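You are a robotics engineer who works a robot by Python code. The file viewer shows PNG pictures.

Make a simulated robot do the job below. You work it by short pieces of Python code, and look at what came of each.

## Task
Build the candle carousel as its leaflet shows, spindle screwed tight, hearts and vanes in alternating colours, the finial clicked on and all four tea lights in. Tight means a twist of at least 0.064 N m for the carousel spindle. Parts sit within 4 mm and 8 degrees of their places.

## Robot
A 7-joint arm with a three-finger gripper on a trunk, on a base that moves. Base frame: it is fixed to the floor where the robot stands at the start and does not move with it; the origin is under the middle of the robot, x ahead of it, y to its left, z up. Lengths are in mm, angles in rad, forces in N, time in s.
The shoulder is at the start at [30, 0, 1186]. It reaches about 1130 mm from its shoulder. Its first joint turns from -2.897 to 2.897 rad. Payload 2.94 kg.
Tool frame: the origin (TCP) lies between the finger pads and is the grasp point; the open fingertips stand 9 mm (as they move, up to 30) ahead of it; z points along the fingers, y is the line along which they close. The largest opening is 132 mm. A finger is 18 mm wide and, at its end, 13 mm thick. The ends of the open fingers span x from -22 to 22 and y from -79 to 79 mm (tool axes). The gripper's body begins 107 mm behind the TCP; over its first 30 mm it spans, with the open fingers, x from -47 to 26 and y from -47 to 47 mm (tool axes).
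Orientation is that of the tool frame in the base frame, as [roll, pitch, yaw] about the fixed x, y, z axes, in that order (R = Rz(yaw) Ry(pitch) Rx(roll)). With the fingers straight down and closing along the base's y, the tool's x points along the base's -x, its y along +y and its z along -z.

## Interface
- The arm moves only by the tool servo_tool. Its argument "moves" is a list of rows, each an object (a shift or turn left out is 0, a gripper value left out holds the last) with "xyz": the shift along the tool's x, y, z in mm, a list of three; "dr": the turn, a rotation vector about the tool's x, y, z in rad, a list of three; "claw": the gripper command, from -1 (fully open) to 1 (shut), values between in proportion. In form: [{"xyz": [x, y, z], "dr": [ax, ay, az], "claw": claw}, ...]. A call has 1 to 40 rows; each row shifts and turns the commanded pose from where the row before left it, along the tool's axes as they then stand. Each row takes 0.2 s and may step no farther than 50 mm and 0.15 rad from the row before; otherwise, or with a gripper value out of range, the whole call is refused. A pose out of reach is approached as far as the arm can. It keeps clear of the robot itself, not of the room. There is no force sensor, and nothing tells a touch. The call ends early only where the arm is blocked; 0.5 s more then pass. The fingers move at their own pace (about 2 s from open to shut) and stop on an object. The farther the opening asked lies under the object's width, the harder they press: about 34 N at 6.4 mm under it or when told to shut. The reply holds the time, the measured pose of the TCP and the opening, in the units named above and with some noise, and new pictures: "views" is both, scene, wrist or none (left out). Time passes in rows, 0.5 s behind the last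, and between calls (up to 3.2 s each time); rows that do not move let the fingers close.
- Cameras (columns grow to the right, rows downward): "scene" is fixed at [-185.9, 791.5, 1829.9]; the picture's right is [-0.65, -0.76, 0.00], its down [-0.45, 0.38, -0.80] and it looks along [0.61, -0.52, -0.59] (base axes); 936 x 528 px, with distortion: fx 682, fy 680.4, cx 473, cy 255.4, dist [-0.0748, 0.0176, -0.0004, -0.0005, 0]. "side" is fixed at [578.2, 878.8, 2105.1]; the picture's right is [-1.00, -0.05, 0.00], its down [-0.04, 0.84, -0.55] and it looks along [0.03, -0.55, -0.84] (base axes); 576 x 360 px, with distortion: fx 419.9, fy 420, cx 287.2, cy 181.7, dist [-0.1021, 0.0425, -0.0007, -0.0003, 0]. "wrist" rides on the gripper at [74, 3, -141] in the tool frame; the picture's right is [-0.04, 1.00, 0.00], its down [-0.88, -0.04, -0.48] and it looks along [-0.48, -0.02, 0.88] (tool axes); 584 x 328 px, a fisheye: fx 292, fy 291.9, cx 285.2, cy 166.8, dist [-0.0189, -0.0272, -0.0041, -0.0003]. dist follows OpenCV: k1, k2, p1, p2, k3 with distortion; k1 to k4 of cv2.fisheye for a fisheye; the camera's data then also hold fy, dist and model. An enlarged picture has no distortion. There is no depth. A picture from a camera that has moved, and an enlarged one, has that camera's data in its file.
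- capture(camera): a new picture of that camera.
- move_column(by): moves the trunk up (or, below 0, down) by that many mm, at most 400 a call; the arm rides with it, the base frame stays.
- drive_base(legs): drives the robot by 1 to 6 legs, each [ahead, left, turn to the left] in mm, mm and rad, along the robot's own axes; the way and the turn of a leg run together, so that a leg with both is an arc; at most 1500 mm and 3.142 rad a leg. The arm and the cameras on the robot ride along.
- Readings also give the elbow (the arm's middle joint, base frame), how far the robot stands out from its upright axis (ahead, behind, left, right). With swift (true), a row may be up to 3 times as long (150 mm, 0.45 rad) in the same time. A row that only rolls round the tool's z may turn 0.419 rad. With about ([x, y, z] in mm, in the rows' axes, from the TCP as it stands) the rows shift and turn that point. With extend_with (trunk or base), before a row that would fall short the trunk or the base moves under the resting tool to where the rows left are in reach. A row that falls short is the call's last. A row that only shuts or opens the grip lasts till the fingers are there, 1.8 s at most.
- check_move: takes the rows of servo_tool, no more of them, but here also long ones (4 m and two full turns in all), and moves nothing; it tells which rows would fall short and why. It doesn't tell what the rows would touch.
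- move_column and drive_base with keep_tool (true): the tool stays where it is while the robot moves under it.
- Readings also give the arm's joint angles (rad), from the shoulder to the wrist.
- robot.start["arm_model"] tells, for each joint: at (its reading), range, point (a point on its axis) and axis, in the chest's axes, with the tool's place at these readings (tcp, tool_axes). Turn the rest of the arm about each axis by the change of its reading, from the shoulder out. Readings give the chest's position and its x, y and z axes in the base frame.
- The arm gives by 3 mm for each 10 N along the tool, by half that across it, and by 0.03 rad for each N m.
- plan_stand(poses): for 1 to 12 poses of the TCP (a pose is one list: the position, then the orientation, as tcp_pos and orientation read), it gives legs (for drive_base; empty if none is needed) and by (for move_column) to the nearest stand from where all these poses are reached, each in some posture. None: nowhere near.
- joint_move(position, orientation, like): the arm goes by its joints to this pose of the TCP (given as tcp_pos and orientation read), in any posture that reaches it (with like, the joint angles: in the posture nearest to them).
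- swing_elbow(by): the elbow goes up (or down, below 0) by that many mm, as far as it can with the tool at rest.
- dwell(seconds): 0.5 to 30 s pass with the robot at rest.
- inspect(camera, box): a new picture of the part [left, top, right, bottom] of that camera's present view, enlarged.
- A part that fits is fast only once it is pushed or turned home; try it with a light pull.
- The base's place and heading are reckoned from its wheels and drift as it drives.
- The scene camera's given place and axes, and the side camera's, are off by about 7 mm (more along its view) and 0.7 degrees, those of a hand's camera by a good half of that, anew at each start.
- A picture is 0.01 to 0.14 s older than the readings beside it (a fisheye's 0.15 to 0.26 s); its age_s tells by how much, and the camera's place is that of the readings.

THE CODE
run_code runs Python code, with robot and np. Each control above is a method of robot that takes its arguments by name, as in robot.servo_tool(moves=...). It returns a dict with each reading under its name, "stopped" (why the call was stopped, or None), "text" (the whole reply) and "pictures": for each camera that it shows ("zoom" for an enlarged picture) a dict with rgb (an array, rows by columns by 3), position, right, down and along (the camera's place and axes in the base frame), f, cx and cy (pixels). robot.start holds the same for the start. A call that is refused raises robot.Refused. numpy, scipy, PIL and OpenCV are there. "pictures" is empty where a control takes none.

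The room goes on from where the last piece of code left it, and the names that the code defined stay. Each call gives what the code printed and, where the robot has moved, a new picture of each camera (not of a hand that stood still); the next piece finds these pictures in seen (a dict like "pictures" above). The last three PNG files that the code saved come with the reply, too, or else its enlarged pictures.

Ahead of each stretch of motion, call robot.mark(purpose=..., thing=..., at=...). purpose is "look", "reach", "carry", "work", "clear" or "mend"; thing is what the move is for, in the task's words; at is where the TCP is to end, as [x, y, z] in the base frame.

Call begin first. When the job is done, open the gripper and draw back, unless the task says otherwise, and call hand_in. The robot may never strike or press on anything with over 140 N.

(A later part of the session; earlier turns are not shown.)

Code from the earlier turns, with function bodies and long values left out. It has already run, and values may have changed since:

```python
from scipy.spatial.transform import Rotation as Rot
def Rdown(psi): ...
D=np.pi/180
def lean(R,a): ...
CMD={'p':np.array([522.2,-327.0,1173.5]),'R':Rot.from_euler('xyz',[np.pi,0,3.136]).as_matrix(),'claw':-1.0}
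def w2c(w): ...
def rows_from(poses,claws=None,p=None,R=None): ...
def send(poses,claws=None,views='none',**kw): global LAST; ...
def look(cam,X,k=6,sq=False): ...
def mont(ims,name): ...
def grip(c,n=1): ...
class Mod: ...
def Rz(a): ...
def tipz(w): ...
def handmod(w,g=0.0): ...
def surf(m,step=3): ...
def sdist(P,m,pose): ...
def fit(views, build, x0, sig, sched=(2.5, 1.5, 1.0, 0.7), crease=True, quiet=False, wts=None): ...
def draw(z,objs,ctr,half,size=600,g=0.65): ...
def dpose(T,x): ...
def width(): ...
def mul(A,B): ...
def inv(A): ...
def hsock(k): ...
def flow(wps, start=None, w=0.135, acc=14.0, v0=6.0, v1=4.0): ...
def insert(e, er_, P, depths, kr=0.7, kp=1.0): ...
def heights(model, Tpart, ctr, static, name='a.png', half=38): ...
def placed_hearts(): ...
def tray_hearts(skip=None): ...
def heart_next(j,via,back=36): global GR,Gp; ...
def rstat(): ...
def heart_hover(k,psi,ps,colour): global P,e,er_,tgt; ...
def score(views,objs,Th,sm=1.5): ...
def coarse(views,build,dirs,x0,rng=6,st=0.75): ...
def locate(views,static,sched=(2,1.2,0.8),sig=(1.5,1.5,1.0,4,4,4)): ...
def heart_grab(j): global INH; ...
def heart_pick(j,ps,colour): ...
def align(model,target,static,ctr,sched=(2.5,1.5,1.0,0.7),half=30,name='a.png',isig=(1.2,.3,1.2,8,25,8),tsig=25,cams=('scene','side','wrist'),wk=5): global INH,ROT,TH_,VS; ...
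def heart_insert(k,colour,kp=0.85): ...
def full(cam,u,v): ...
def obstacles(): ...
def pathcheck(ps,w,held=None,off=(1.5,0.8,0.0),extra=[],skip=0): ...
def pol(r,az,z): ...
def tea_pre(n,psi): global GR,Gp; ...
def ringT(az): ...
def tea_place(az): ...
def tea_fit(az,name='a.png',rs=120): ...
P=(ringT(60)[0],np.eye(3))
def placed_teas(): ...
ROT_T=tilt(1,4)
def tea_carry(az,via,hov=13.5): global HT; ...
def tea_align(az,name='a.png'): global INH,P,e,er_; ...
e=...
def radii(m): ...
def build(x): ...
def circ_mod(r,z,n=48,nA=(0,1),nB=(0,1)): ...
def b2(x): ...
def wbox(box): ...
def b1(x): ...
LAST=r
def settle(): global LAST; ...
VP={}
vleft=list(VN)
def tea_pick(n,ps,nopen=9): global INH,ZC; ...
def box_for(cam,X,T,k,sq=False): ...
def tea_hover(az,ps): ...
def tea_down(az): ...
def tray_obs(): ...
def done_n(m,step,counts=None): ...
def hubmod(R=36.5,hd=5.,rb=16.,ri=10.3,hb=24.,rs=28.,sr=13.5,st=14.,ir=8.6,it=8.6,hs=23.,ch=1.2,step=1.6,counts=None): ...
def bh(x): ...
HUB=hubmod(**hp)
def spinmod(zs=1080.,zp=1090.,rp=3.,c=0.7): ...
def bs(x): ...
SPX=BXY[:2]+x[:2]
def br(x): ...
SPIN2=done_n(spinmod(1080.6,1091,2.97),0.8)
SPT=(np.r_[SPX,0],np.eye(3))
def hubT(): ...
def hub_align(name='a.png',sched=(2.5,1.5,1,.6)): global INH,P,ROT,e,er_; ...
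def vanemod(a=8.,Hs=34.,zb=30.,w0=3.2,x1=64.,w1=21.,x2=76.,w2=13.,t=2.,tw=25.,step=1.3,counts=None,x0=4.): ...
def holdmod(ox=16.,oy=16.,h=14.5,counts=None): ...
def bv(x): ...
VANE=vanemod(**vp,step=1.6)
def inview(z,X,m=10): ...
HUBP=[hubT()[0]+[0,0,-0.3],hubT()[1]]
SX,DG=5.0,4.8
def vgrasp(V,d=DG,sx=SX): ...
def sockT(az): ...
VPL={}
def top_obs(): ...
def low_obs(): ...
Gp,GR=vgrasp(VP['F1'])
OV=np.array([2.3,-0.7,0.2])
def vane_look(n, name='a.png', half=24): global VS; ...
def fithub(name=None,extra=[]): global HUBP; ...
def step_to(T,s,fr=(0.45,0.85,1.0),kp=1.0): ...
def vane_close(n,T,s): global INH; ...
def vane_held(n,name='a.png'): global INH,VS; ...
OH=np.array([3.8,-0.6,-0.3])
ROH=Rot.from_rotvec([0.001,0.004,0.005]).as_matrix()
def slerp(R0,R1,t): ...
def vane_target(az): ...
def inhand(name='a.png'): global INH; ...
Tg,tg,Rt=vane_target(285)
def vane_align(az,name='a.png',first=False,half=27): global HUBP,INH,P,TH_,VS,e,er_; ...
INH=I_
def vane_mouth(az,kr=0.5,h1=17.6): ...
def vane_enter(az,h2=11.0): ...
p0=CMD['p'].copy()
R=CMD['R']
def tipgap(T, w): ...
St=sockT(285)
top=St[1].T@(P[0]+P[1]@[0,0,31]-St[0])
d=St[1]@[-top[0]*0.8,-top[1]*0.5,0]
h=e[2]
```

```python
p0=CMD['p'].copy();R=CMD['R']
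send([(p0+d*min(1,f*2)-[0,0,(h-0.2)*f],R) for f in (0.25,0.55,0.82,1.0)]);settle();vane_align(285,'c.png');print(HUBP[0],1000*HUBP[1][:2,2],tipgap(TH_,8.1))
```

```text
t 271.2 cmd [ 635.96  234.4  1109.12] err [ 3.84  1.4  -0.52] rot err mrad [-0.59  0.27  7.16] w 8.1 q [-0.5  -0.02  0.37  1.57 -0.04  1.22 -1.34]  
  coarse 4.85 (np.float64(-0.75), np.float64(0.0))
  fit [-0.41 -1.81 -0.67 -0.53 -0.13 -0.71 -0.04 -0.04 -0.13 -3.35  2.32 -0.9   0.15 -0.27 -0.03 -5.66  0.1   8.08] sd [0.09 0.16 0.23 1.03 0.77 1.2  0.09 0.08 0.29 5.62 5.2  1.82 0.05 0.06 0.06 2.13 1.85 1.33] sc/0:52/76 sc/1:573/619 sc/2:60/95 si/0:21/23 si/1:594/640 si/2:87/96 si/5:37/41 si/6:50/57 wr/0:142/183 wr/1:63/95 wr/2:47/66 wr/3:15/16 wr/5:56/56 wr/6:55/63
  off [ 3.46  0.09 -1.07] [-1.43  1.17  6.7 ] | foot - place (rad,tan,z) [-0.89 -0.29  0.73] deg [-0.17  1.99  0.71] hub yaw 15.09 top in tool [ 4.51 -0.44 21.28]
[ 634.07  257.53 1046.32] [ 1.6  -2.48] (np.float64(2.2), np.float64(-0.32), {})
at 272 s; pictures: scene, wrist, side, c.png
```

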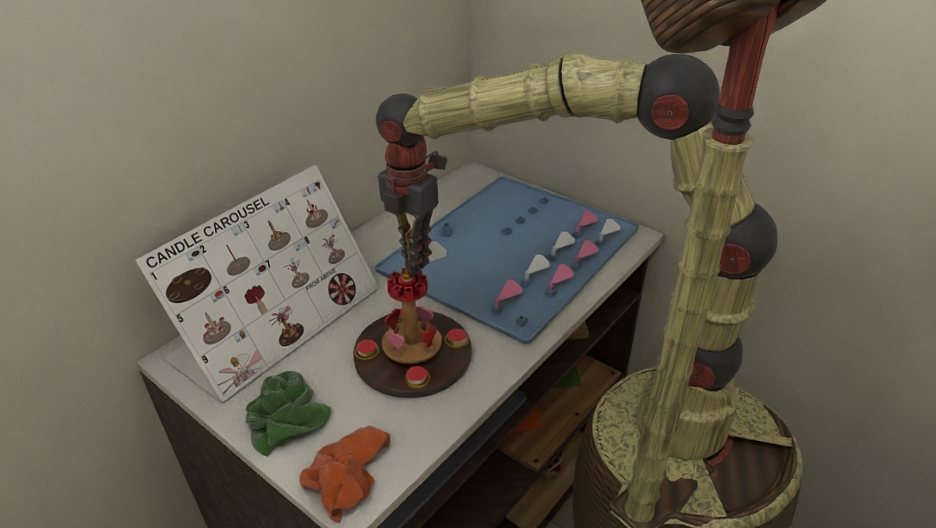

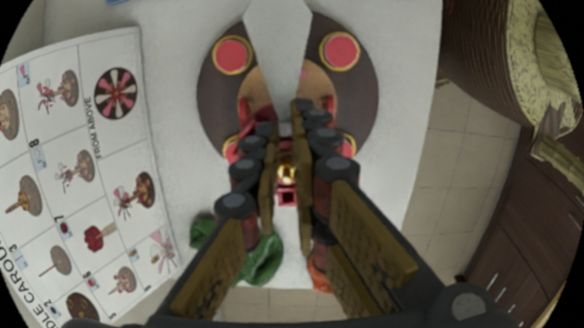

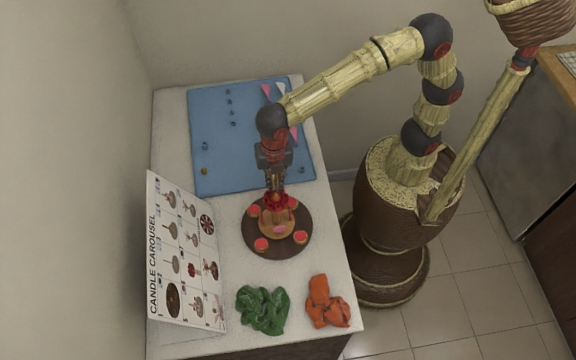

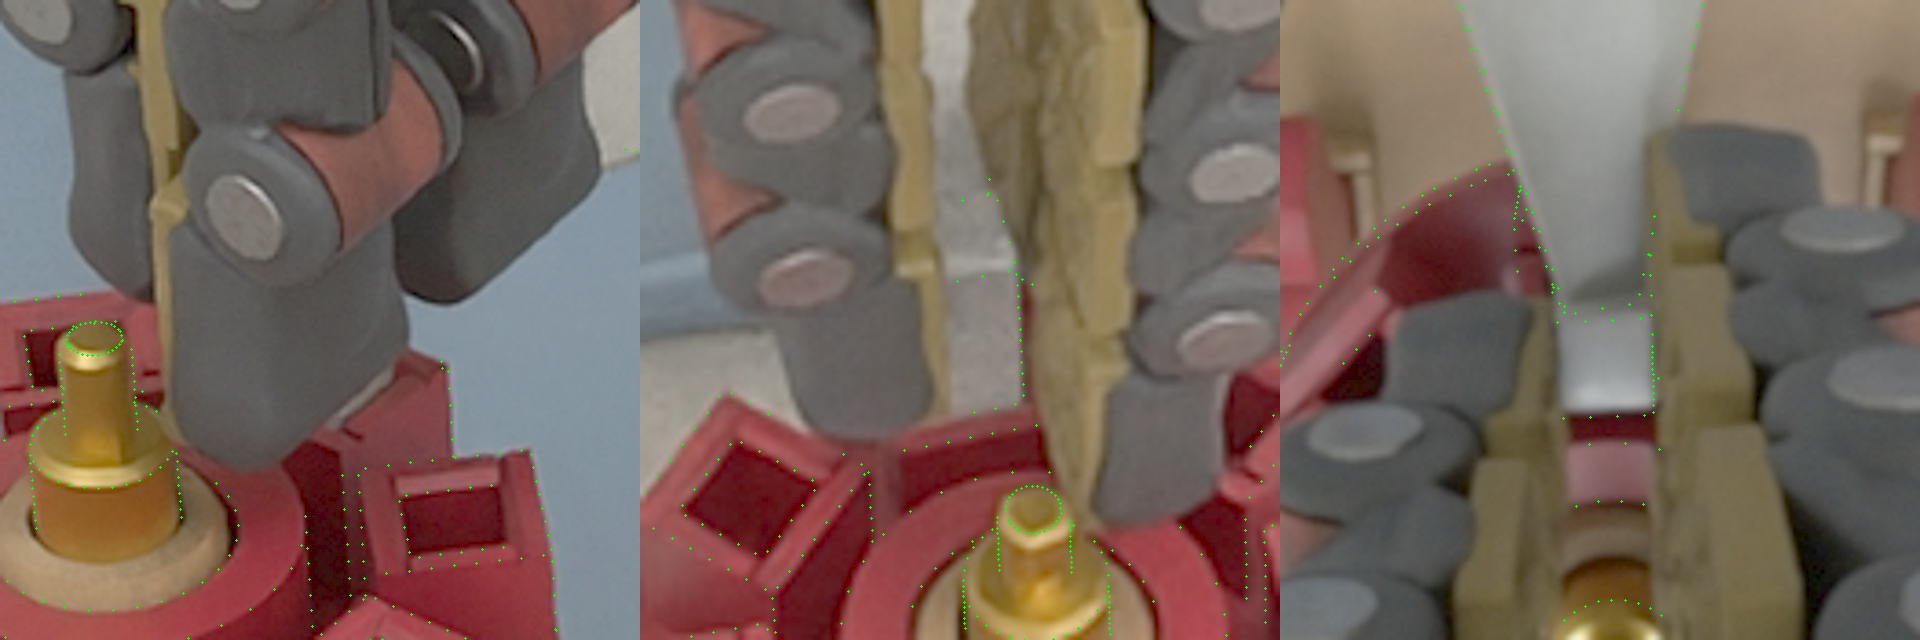

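```python
LEANG=-1.5;DG=4.6;WO=16
def vgrasp(V,d=None,sx=SX):
    d=DG if d is None else d
    R=lean(V[1]@np.diag([1.,-1,-1]),LEANG*D);return V[0]+V[1]@[0,0,34-d]-R@[sx,-0.2,tipz(8)],R
def psi_of(R): return np.degrees(np.arctan2(R[1,0],R[0,0]))
def plan_reach(n,psi0,start=None):
    # from over the hub to just over vane n; psi0 is the hand's unwrapped azimuth now
    global Gp,GR
    Gp,GR=vgrasp(VP[n]);pre=Gp-OV+GR@[0,0,-10];Rp=ROT_T.T@GR;p0,R0c=(CMD['p'].copy(),CMD['R'].copy()) if start is None else start
    a=np.array([p0[0],p0[1],1142.]);b=pre+[0,0,48];u=(b-a)*[1,1,0];L=np.linalg.norm(u);u/=L
    m1=a+u*150+[0,0,-4];m2=m1+(b-m1)*0.6+[0,0,12];f=lambda t:Rdown((psi0+(283.3-psi0)*t)*D)
    big=abs(283.3-psi0)>60
    return flow([(a,R0c,20,22),(m1,f(150/L),70,44)]+([(m2,f((150+(L-150)*0.6)/L),60,46)] if big else [])+[(b,Rp,40,46),(pre,Rp,0,16)],start=(p0,R0c),w=0.145)
def fitplaced(azs,name='b.png'):
    global HUBP
    c=HUBP[0]+[0,0,30];vs=[look('scene',c,5),look('side',c,5)];H0=HUBP;rel={a:mul(inv(HUBP),VPL[a]) for a in VPL}
    def b(x):
        Hh=dpose(H0,x[:6]);o=[(HUB,Hh,1),(SPIN2,SPT,0)];i=6
        for a in VPL:
            V=mul(Hh,rel[a])
            if a in azs: V=mul(V,mul((np.array([x[i],x[i+1],8+x[i+2]]),Rot.from_rotvec(x[i+3:i+6]/1000).as_matrix()),(np.array([0,0,-8.]),np.eye(3))));i+=6
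            o.append((VANE,V,1))
        return o,None
    x=fit(vs,b,np.zeros(6+6*len(azs)),[.7,.7,.4,8,8,30]+[.25,.25,1.5,20,20,20]*len(azs),(3,2,1.2,.6),quiet=True);o=b(x)[0];HUBP=list(o[0][1])
    for a,ob in zip(list(VPL),o[2:]): VPL[a]=ob[1]
    print('  hub',HUBP[0],'yaw',round(psi_of(HUBP[1]),2),'axis',1000*HUBP[1][:2,2])
    for a in azs: St=sockT(a);print('  vane',a,St[1].T@(VPL[a][0]-St[0]),'deg',np.degrees(Rot.from_matrix(St[1].T@VPL[a][1]).as_rotvec()))
    mont([draw(z_,o,c,100,900) for z_ in vs],name)
def seated(az):
    St=sockT(az);VPL[az]=mul(St,(np.array([-0.25,0,0.2]),Rot.from_rotvec([0,2.0*D,0]).as_matrix()))
seated(285)
ps=plan_reach('B2',285);assert pathcheck(ps[1:],WO,extra=low_obs()+top_obs(),off=(3,-.5,-.5))>-1
print([np.round(p[0]) for p in ps])
```

```text
clearance {'rotor': (22.9, 0), 'spindle': (7.1, 0), 'vaneB1': (15.0, 13), 'hub': (24.0, 0), 'spin2': (6.9, 0), 'v285': (8.5, 0), 'vaneB2': (3.6, 13), 'vaneF2': (21.1, 13)} rows 14
[array([ 636.,  234., 1121.]), array([ 636.,  227., 1139.]), array([ 637.,  202., 1141.]), array([ 637.,  164., 1140.]), array([ 638.,  121., 1136.]), array([ 639.,   81., 1123.]), array([ 640.,   44., 1099.]), array([ 640.,   11., 1068.]), array([ 641.,  -19., 1039.]), array([ 641.,  -40., 1019.]), array([ 642.,  -50., 1005.]), array([642., -58., 992.]), array([642., -61., 976.]), array([642., -61., 961.]), array([642., -61., 951.])]
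at 272 s; pictures: none, as the robot has not moved
```

```python
def go_reach(n,ps,col):
    robot.mark(purpose='clear',thing=col+' vane',at=list(CMD['p']+[0,0,30]))
    grip(w2c(WO))
    robot.mark(purpose='reach',thing=col+' vane',at=list(Gp))
    send(ps);settle()
go_reach('B2',ps,'white');fitplaced([285]);T,s=vane_look('B2')
```

```text
t 273.4 cmd [ 635.96  234.4  1109.12] err [ 4.14  1.4  -1.02] rot err mrad [-1.11  2.19  7.1 ] w 15.8 q [-0.5  -0.02  0.37  1.57 -0.04  1.22 -1.34]  
t 277.4 cmd [641.85 -60.76 951.27] err [ 4.15  1.66 -1.27] rot err mrad [-0.85  1.84  2.52] w 15.8 q [ 0.18 -0.04  0.55  1.77  0.12  0.9  -2.07]  
  hub [ 634.09  257.55 1046.37] yaw 15.02 axis [1.56 0.23]
  vane 285 [-0.45 -0.27  0.11] deg [-0.78  2.76 -0.01]
  coarse 1.68 (np.float64(-1.5), np.float64(-0.75))
  fit [-1.13 -1.06 -0.09  4.16  0.59 -0.74] sd [0.12 0.1  0.17 1.8  2.57 0.6 ] wr/0:125/179 wr/3:81/98 wr/4:143/199 wr/8:48/62 wr/11:20/32 wr/12:36/51
  off [ 2.26  0.11 -1.73] [4.6  1.06 1.76] | stem top in tool [ 5.56  0.07 30.38] tip 28.0
at 278 s; pictures: scene, wrist, side, b.png, a.png
```

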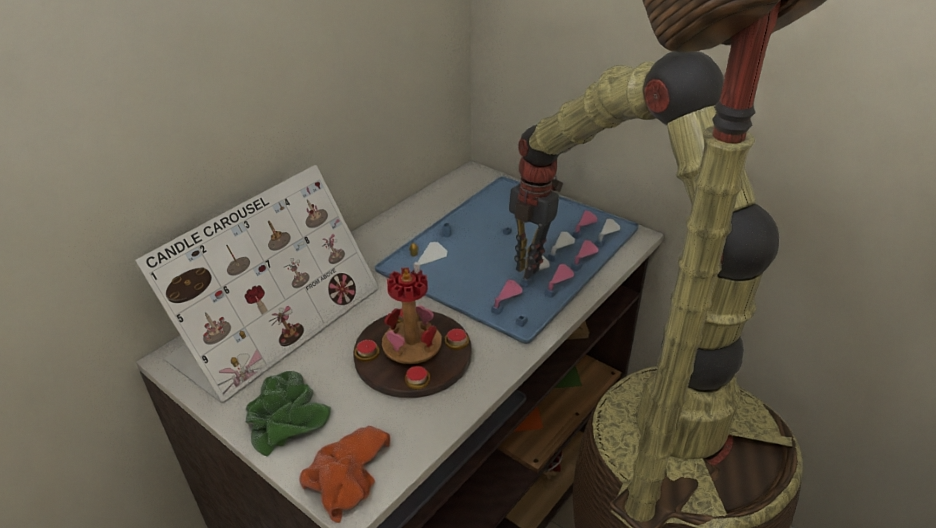

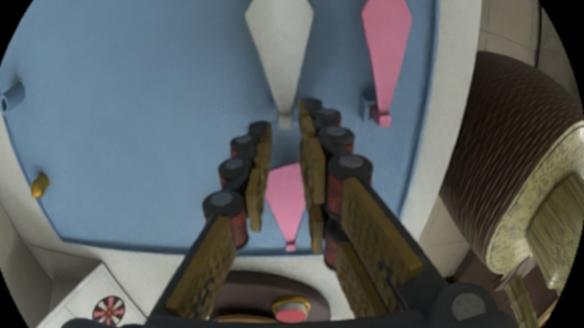

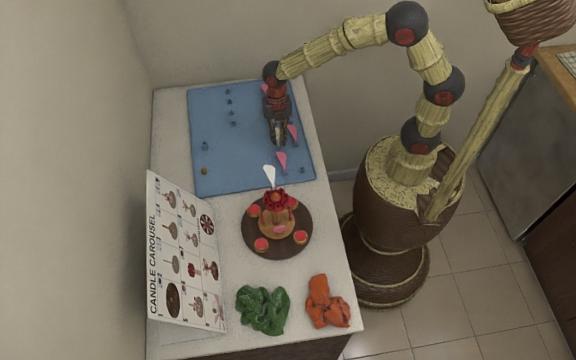

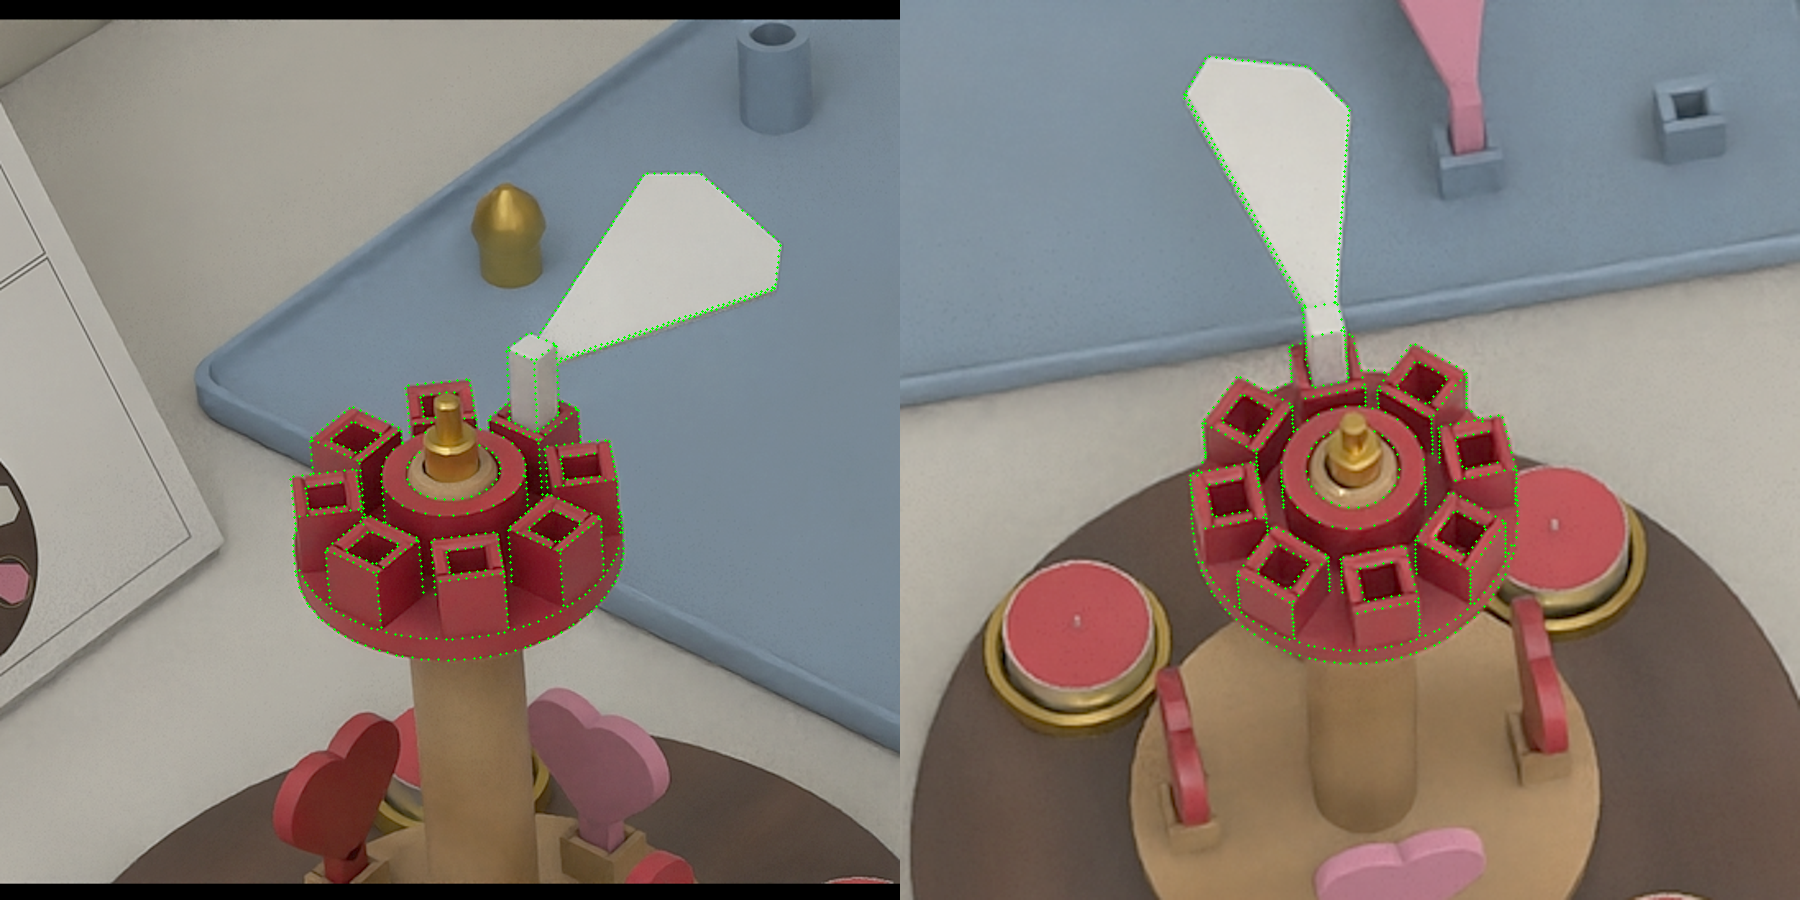

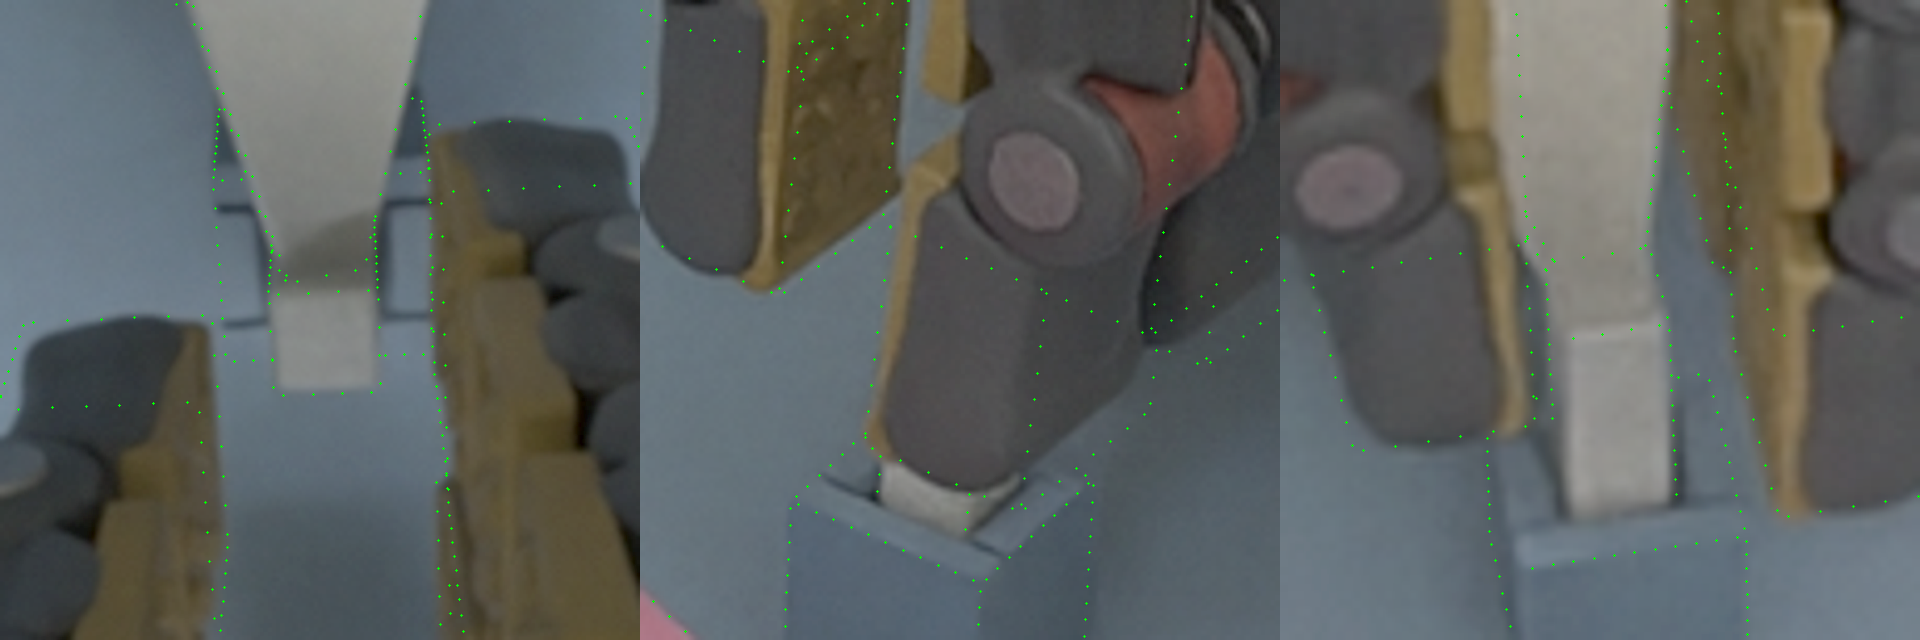

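```python
def step_to(T,s,fr=(0.45,0.85,1.0),kp=1.0,less=0.3):
    d=s-np.array([SX,-0.2,tipz(8)-DG+less]);p0=CMD['p'].copy();R=CMD['R']
    lat=T[1]@np.r_[d[:2],0]*kp;ax=T[1]@np.r_[0,0,d[2]]
    send([(p0+lat*min(1,f*1.6)+ax*f,R) for f in fr]);settle()
def vane_close(n,T,s):
    d=s-np.array([SX,-0.2,tipz(8)-DG]);p=CMD['p']+T[1]@(d*0.8);R=CMD['R']
    assert np.abs(d).max()<2.5
    if abs(d[0])>1.0 or abs(d[1])>0.8 or abs(d[2])>0.7: send([(p,R),(p,R)],[None,1.0])
    else: grip(1.0)
def crept(I,deg): return mul(I,mul(mul((np.array([0,0,30.]),np.eye(3)),(np.zeros(3),Rot.from_rotvec([0,deg*D,0]).as_matrix())),(np.array([0,0,-30.]),np.eye(3))))
CREEP=0.6
def plan_carry(az,hov=24.,tilt_=1.6):
    global Tg,IARR
    p0=CMD['p'].copy();R0c=CMD['R'].copy();n=22
    for it in range(2):
        IARR=crept(INH,CREEP*(n*0.2+1.0));Im=crept(INH,CREEP*(n*0.2+3.0))
        Tg=mul(mul(sockT(az),(np.array([0.3,0,0]),Rot.from_rotvec([0,tilt_*D,0]).as_matrix())),inv(Im));tg=Tg[0]-OH;Rt=ROH.T@Tg[1]
        zt=tg[2]+58;b=np.r_[tg[:2],zt];u=(b-p0)*[1,1,0];L=np.linalg.norm(u);u/=L
        f=lambda t:Rdown((283.3+(az-283.3)*t)*D);big=abs(az-283.3)>100
        a=p0+[0,0,36];m1=p0+u*(0.12*L)+[0,0,125];m2=np.r_[(b-u*min(135,0.45*L))[:2],zt]
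        mid=[((m1+m2)/2+[0,0,12],f(0.52),50,46)] if big else []
        ps=flow([(a,R0c,8,14),(m1,f(0.2),70,44)]+mid+[(m2,f(0.84),55,46),(b,Rt,18,36),(tg+[0,0,hov],Rt,0,12)],v0=4,w=0.145);n=len(ps)
    return ps
def vane_take(n,az):
    global T,s,ps
    step_to(T,s);T,s=vane_look(n);vane_close(n,T,s);vane_held(n,'b.png');vleft.remove(n)
    ps=plan_carry(az);c=pathcheck(ps,8,held=(VANE,IARR),extra=low_obs()+top_obs(),off=OH,skip=0)
    r=robot.check_move(moves=rows_from(ps[:40],None));print(r['text'][:300]);print([np.round(p[0]) for p in ps])
vane_take('B2',375)
```

```text
t 279.0 cmd [641.53 -60.56 943.57] err [4.47 2.66 0.03] rot err mrad [-0.85  1.84  2.52] w 15.8 q [ 0.17 -0.03  0.56  1.77  0.13  0.89 -2.07]  
  coarse 1.62 (np.float64(0.0), np.float64(-0.75))
  fit [-0.02 -1.08 -0.48  4.63  0.41 -1.19] sd [0.1  0.09 0.17 1.88 2.62 0.64] wr/0:106/170 wr/3:72/86 wr/4:123/196 wr/8:41/61 wr/11:21/31 wr/12:18/29
  off [ 4.43  0.61 -1.35] [5.22 1.54 1.11] | stem top in tool [ 5.04  2.02 23.07] tip 28.0
t 280.5 cmd [639.8  -60.94 943.03] err [ 5.9   2.74 -1.03] rot err mrad [-0.85  1.84  2.52] w 8.2 q [ 0.18 -0.03  0.56  1.77  0.12  0.89 -2.07]  
  fit [ -0.95  -0.79   0.04   7.01   0.02  -1.29   0.5    0.41   0.2  -11.88  18.44  -2.34] sd [ 0.12  0.14  0.2   1.94  2.35  0.9   0.12  0.14  0.28  5.13 10.23  2.24] wr/0:139/188 wr/1:112/173 wr/4:45/50 wr/8:39/61 wr/11:8/15 wr/12:11/14 sc/0:44/61 sc/1:169/201 sc/2:161/200 sc/3:59/66 sc/4:152/201 sc/5:157/200 sc/6:7/7 sc/7:8/12 sc/8:60/85 sc/9:66/86 sc/10:52/72 sc/11:68/84 sc/12:50/74 sc/13:61/85 sc/14:58/77 si/0:23/25 si/1:145/176 si/4:132/179 si/7:44/58 si/8:66/87 si/9:23/25 si/11:6/14 si/12:29/39
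  stem top in tool [ 4.89 -0.28 22.89] turn in hand (deg) [-1.36  2.21  0.36] w 8.2
  clearance {'vaneF2': (16.7, 0), 'vaneB1': (12.7, 0), 'vaneB3': (31.7, 0), 'v285': (17.6, 21), 'rotor': (15.5, 21), 'spindle': (14.0, 21), 'hub': (8.0, 21), 'spin2': (14.6, 21)} rows 22
every row is in reach
[array([640., -61., 952.]), array([640., -61., 966.]), array([640., -60., 980.]), array([640., -53., 996.]), array([ 641.,  -41., 1025.]), array([ 642.,  -21., 1057.]), array([ 642.,   -4., 1075.]), array([ 643.,   10., 1087.]), array([ 644.,   26., 1100.]), array([ 644.,   45., 1112.]), array([ 645.,   66., 1126.]), array([ 646.,   86., 1139.]), array([ 647.,  104., 1149.]), array([ 648.,  123., 1157.]), array([ 649.,  151., 1165.]), array([ 651.,  186., 1167.]), array([ 652.,  220., 1167.]), array([ 653.,  245., 1167.]), array([ 654.,  258., 1164.]), array([ 654.,  263., 1154.]), array([ 654.,  264., 1143.]), array([ 654.,  264., 1133.])]
at 281 s; pictures: scene, wrist, side, a.png, b.png
```

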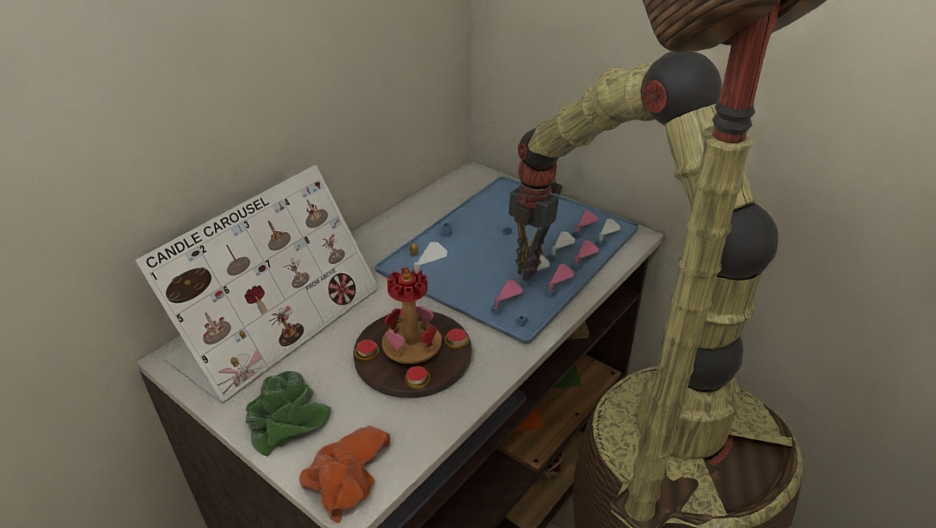

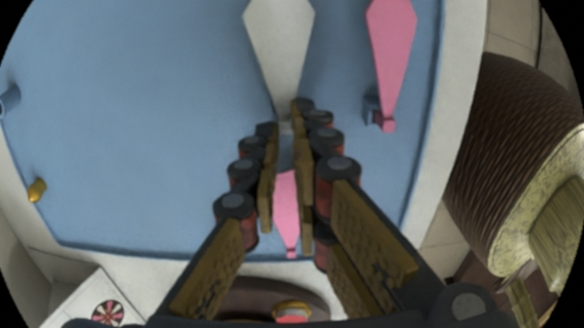

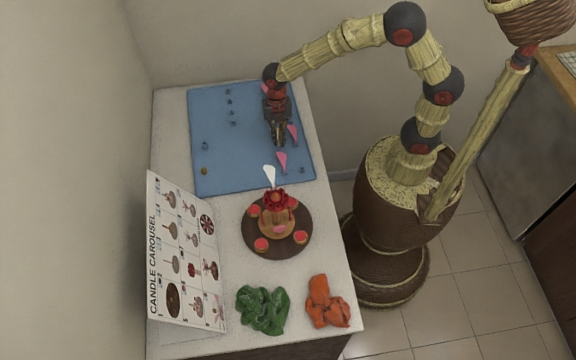

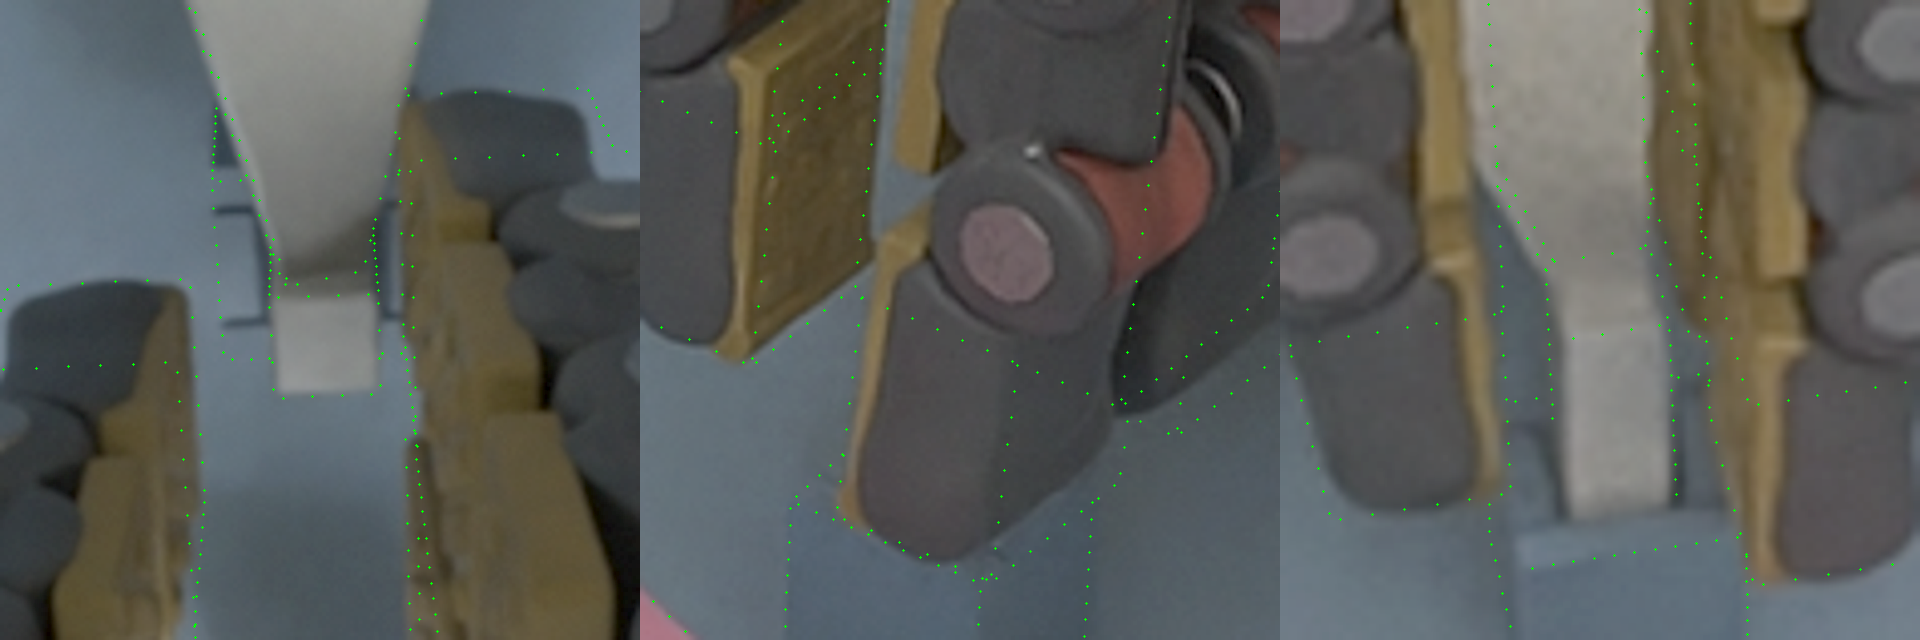

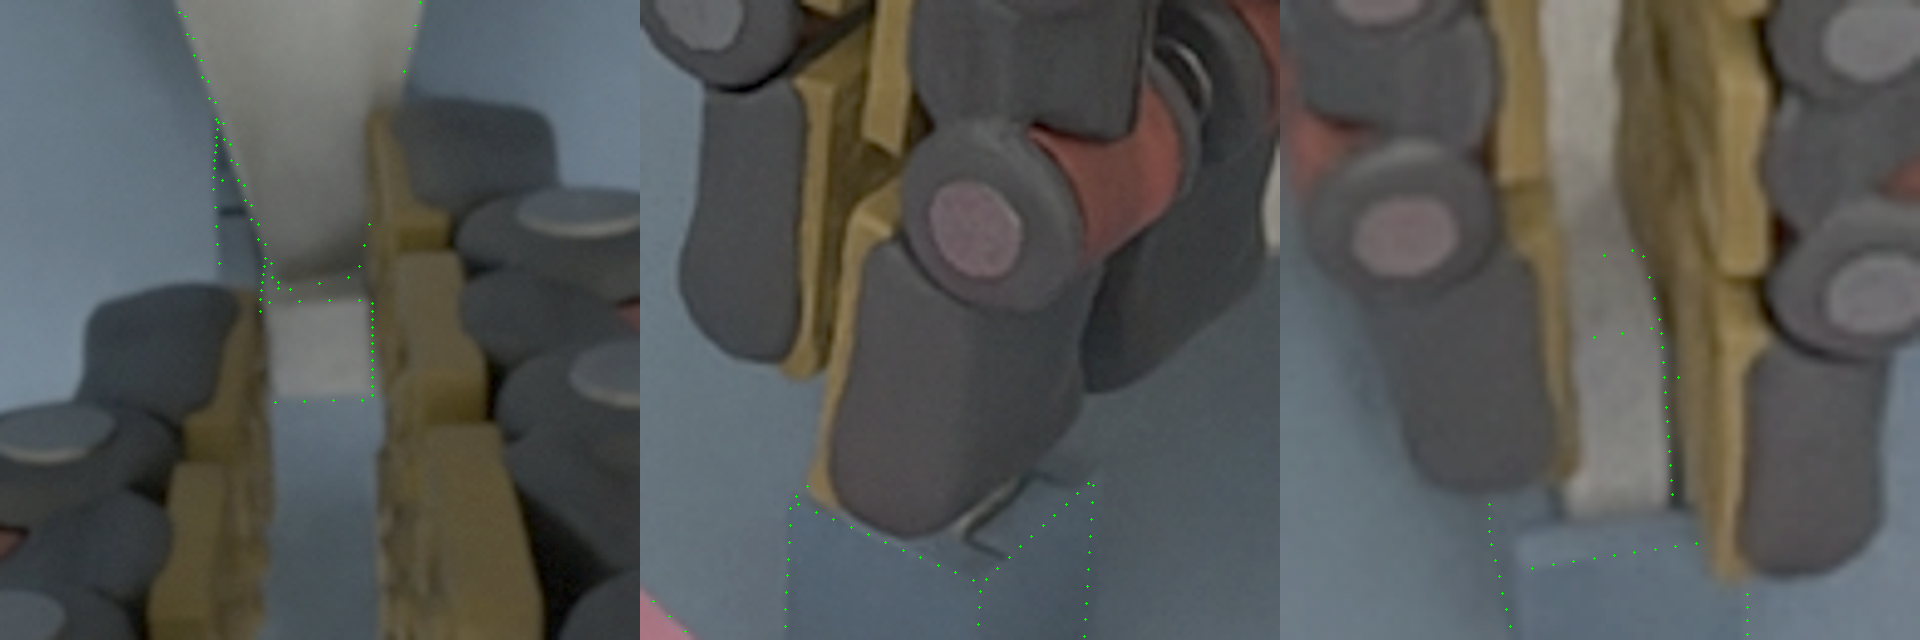

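```python
def norm_inh():
    global INH
    top=INH[0]+INH[1]@[0,0,34];rv=Rot.from_matrix(INH[1]@np.diag([1.,-1,-1])).as_rotvec()
    Rn=Rot.from_rotvec([-0.2*D,rv[1]*0.8+0.2*(-LEANG*D),0]).as_matrix()@np.diag([1.,-1,-1]);INH=(np.r_[top[0],-0.35,top[2]]-Rn@[0,0,34],Rn)
def go_carry(az,col):
    global INH,ps
    norm_inh();ps=plan_carry(az);assert pathcheck(ps[2:],8,held=(VANE,IARR),extra=low_obs()+top_obs(),off=OH)>3
    robot.mark(purpose='carry',thing=col+' vane',at=list(Tg[0]));t0=LAST['time_s']
    send(ps);settle();INH=IARR;vane_align(az,first=True)
    print('  in hand deg',np.degrees(Rot.from_matrix(INH[1]@np.diag([1.,-1,-1])).as_rotvec()),'planned',np.degrees(Rot.from_matrix(IARR[1]@np.diag([1.,-1,-1])).as_rotvec()),'time',LAST['time_s']-t0)
go_carry(375,'white')
```

```text
clearance {'vaneF2': (20.1, 0), 'vaneB1': (21.1, 0), 'vaneB3': (33.5, 0), 'v285': (18.0, 19), 'rotor': (15.5, 19), 'spindle': (14.1, 19), 'hub': (8.0, 19), 'spin2': (14.7, 19)} rows 20
t 285.8 cmd [ 653.86  264.01 1133.44] err [ 3.34  3.19 -1.84] rot err mrad [0.77 0.7  0.84] w 8.2 q [-0.51  0.04  0.34  1.48 -0.    1.27 -2.89]  
  coarse 4.5 (np.float64(0.75), np.float64(-1.5))
  fit [ 0.2  -1.55 -1.06  0.12 -1.32 -0.04  0.19  0.13  0.17  4.61 -5.84 24.4   0.02 -0.06 -0.14 -0.98 -0.65  0.11] sd [0.15 0.11 0.2  0.82 0.96 1.14 0.14 0.09 0.27 5.7  5.18 2.42 0.05 0.05 0.06 1.03 1.69 0.83] sc/0:39/147 sc/1:620/667 sc/2:76/99 sc/3:149/202 si/0:85/191 si/1:557/612 si/2:86/97 si/3:14/14 si/6:38/41 si/7:63/73 wr/0:119/195 wr/1:111/133 wr/2:44/67 wr/3:89/117 wr/4:61/61 wr/5:23/28 wr/7:56/56
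  off [ 3.13 -0.32 -2.84] [ 0.44 -1.29  0.76] | foot - place (rad,tan,z) [ 0.62  0.37 21.44] deg [ 0.25  0.48 -1.64] hub yaw 15.02 top in tool [ 5.32 -0.2  23.06]
  in hand deg [ 0.08 -1.51  1.4 ] planned [-0.2  -1.17  0.01] time 5.800000000000011
at 286 s; pictures: scene, wrist, side, a.png
```

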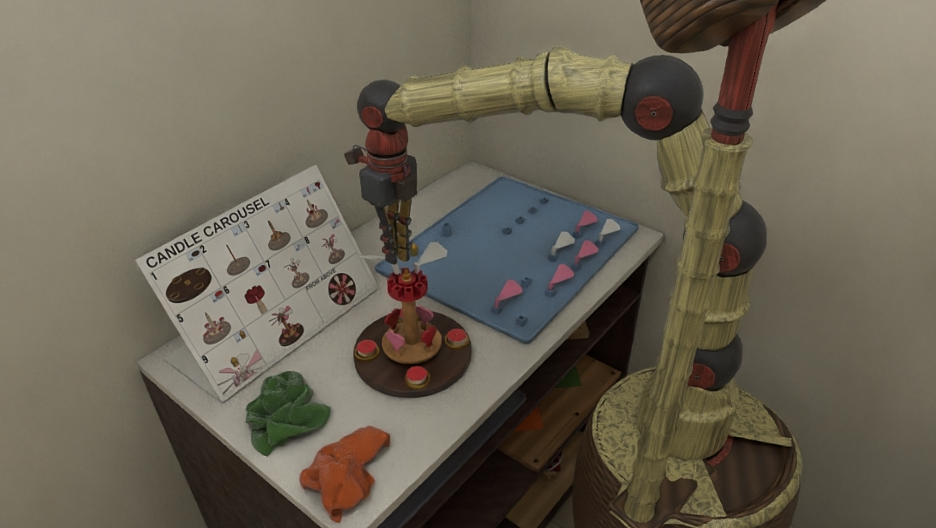

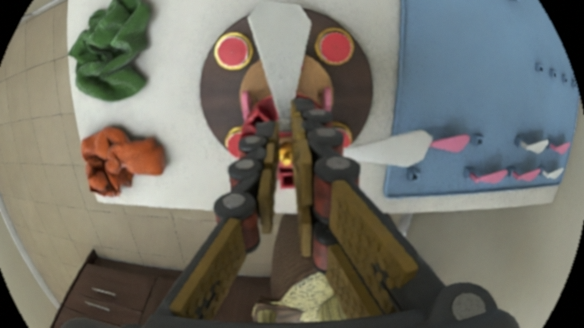

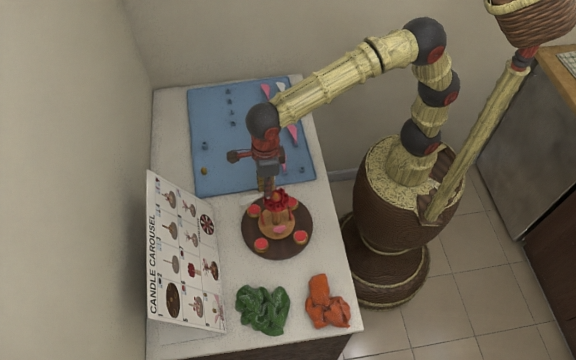

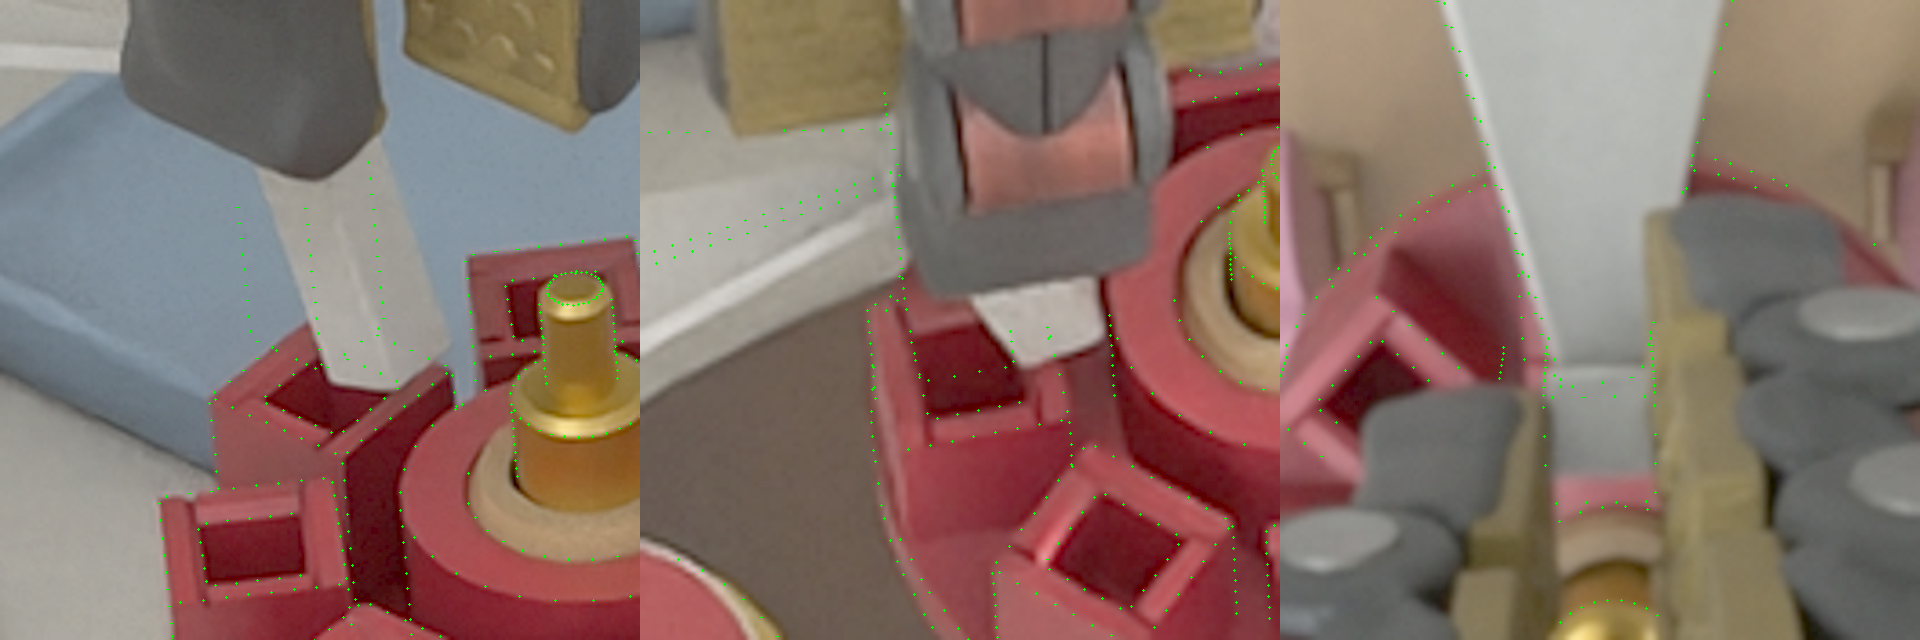

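```python
def pitch_search(T,vs,rng=np.arange(-6,32,1.0)):
    hm=handmod(width(),0.5);best=[]
    for a in rng:
        for z in vs: z.pop('vis',None)
        best.append(score(vs,[(VANE,mul(T,crept(INH,a)),1),(hm,T,0)],T))
    a=rng[int(np.argmax(best))];print('  pitch search',a,round(max(best),2));return a
def inh_deg(I=None): return np.degrees(Rot.from_matrix((INH if I is None else I)[1]@np.diag([1.,-1,-1])).as_rotvec())
INH=IARR
c=mul(TH_,INH);c=c[0]+c[1]@[25,0,22];vs=[look('scene',c),look('side',c),look('wrist',c,2.2)]
a=pitch_search(TH_,vs);INH=crept(INH,a)
vane_align(375,'a.png');print(inh_deg())
objs=[(VANE,P,1),(handmod(width(),0.5),TH_,0)];vs[2]['T']=TH_
mont([draw(z_,objs,c,58,640) for z_ in vs],'b.png')
```

```text
pitch search 19.0 4.03
  coarse 4.83 (np.float64(0.0), np.float64(0.0))
  fit [  0.09  -1.1   -1.36  -2.34  -1.64   1.15   0.44  -0.14   0.96 -14.53  11.77  -1.08   0.01   0.03  -0.     0.7   -0.19   0.89] sd [0.13 0.1  0.18 0.78 0.89 1.08 0.11 0.1  0.23 3.45 3.29 2.23 0.05 0.05 0.06 1.04 1.69 0.83] sc/0:58/110 sc/1:620/661 sc/2:75/99 sc/3:151/202 si/0:146/181 si/1:565/611 si/2:83/97 si/3:14/14 si/6:39/41 si/7:63/73 wr/0:102/166 wr/1:106/134 wr/2:48/69 wr/3:91/118 wr/4:61/61 wr/5:25/29 wr/7:56/56
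  off [ 3.02  0.13 -3.14] [-2.03 -1.61  1.95] | foot - place (rad,tan,z) [-8.37  0.39 21.89] deg [-1.02 18.5  -0.36] hub yaw 15.07 top in tool [ 6.82 -0.53 24.08]
[ -1.03 -19.49   0.13]
at 286 s; pictures: a.png, b.png
```

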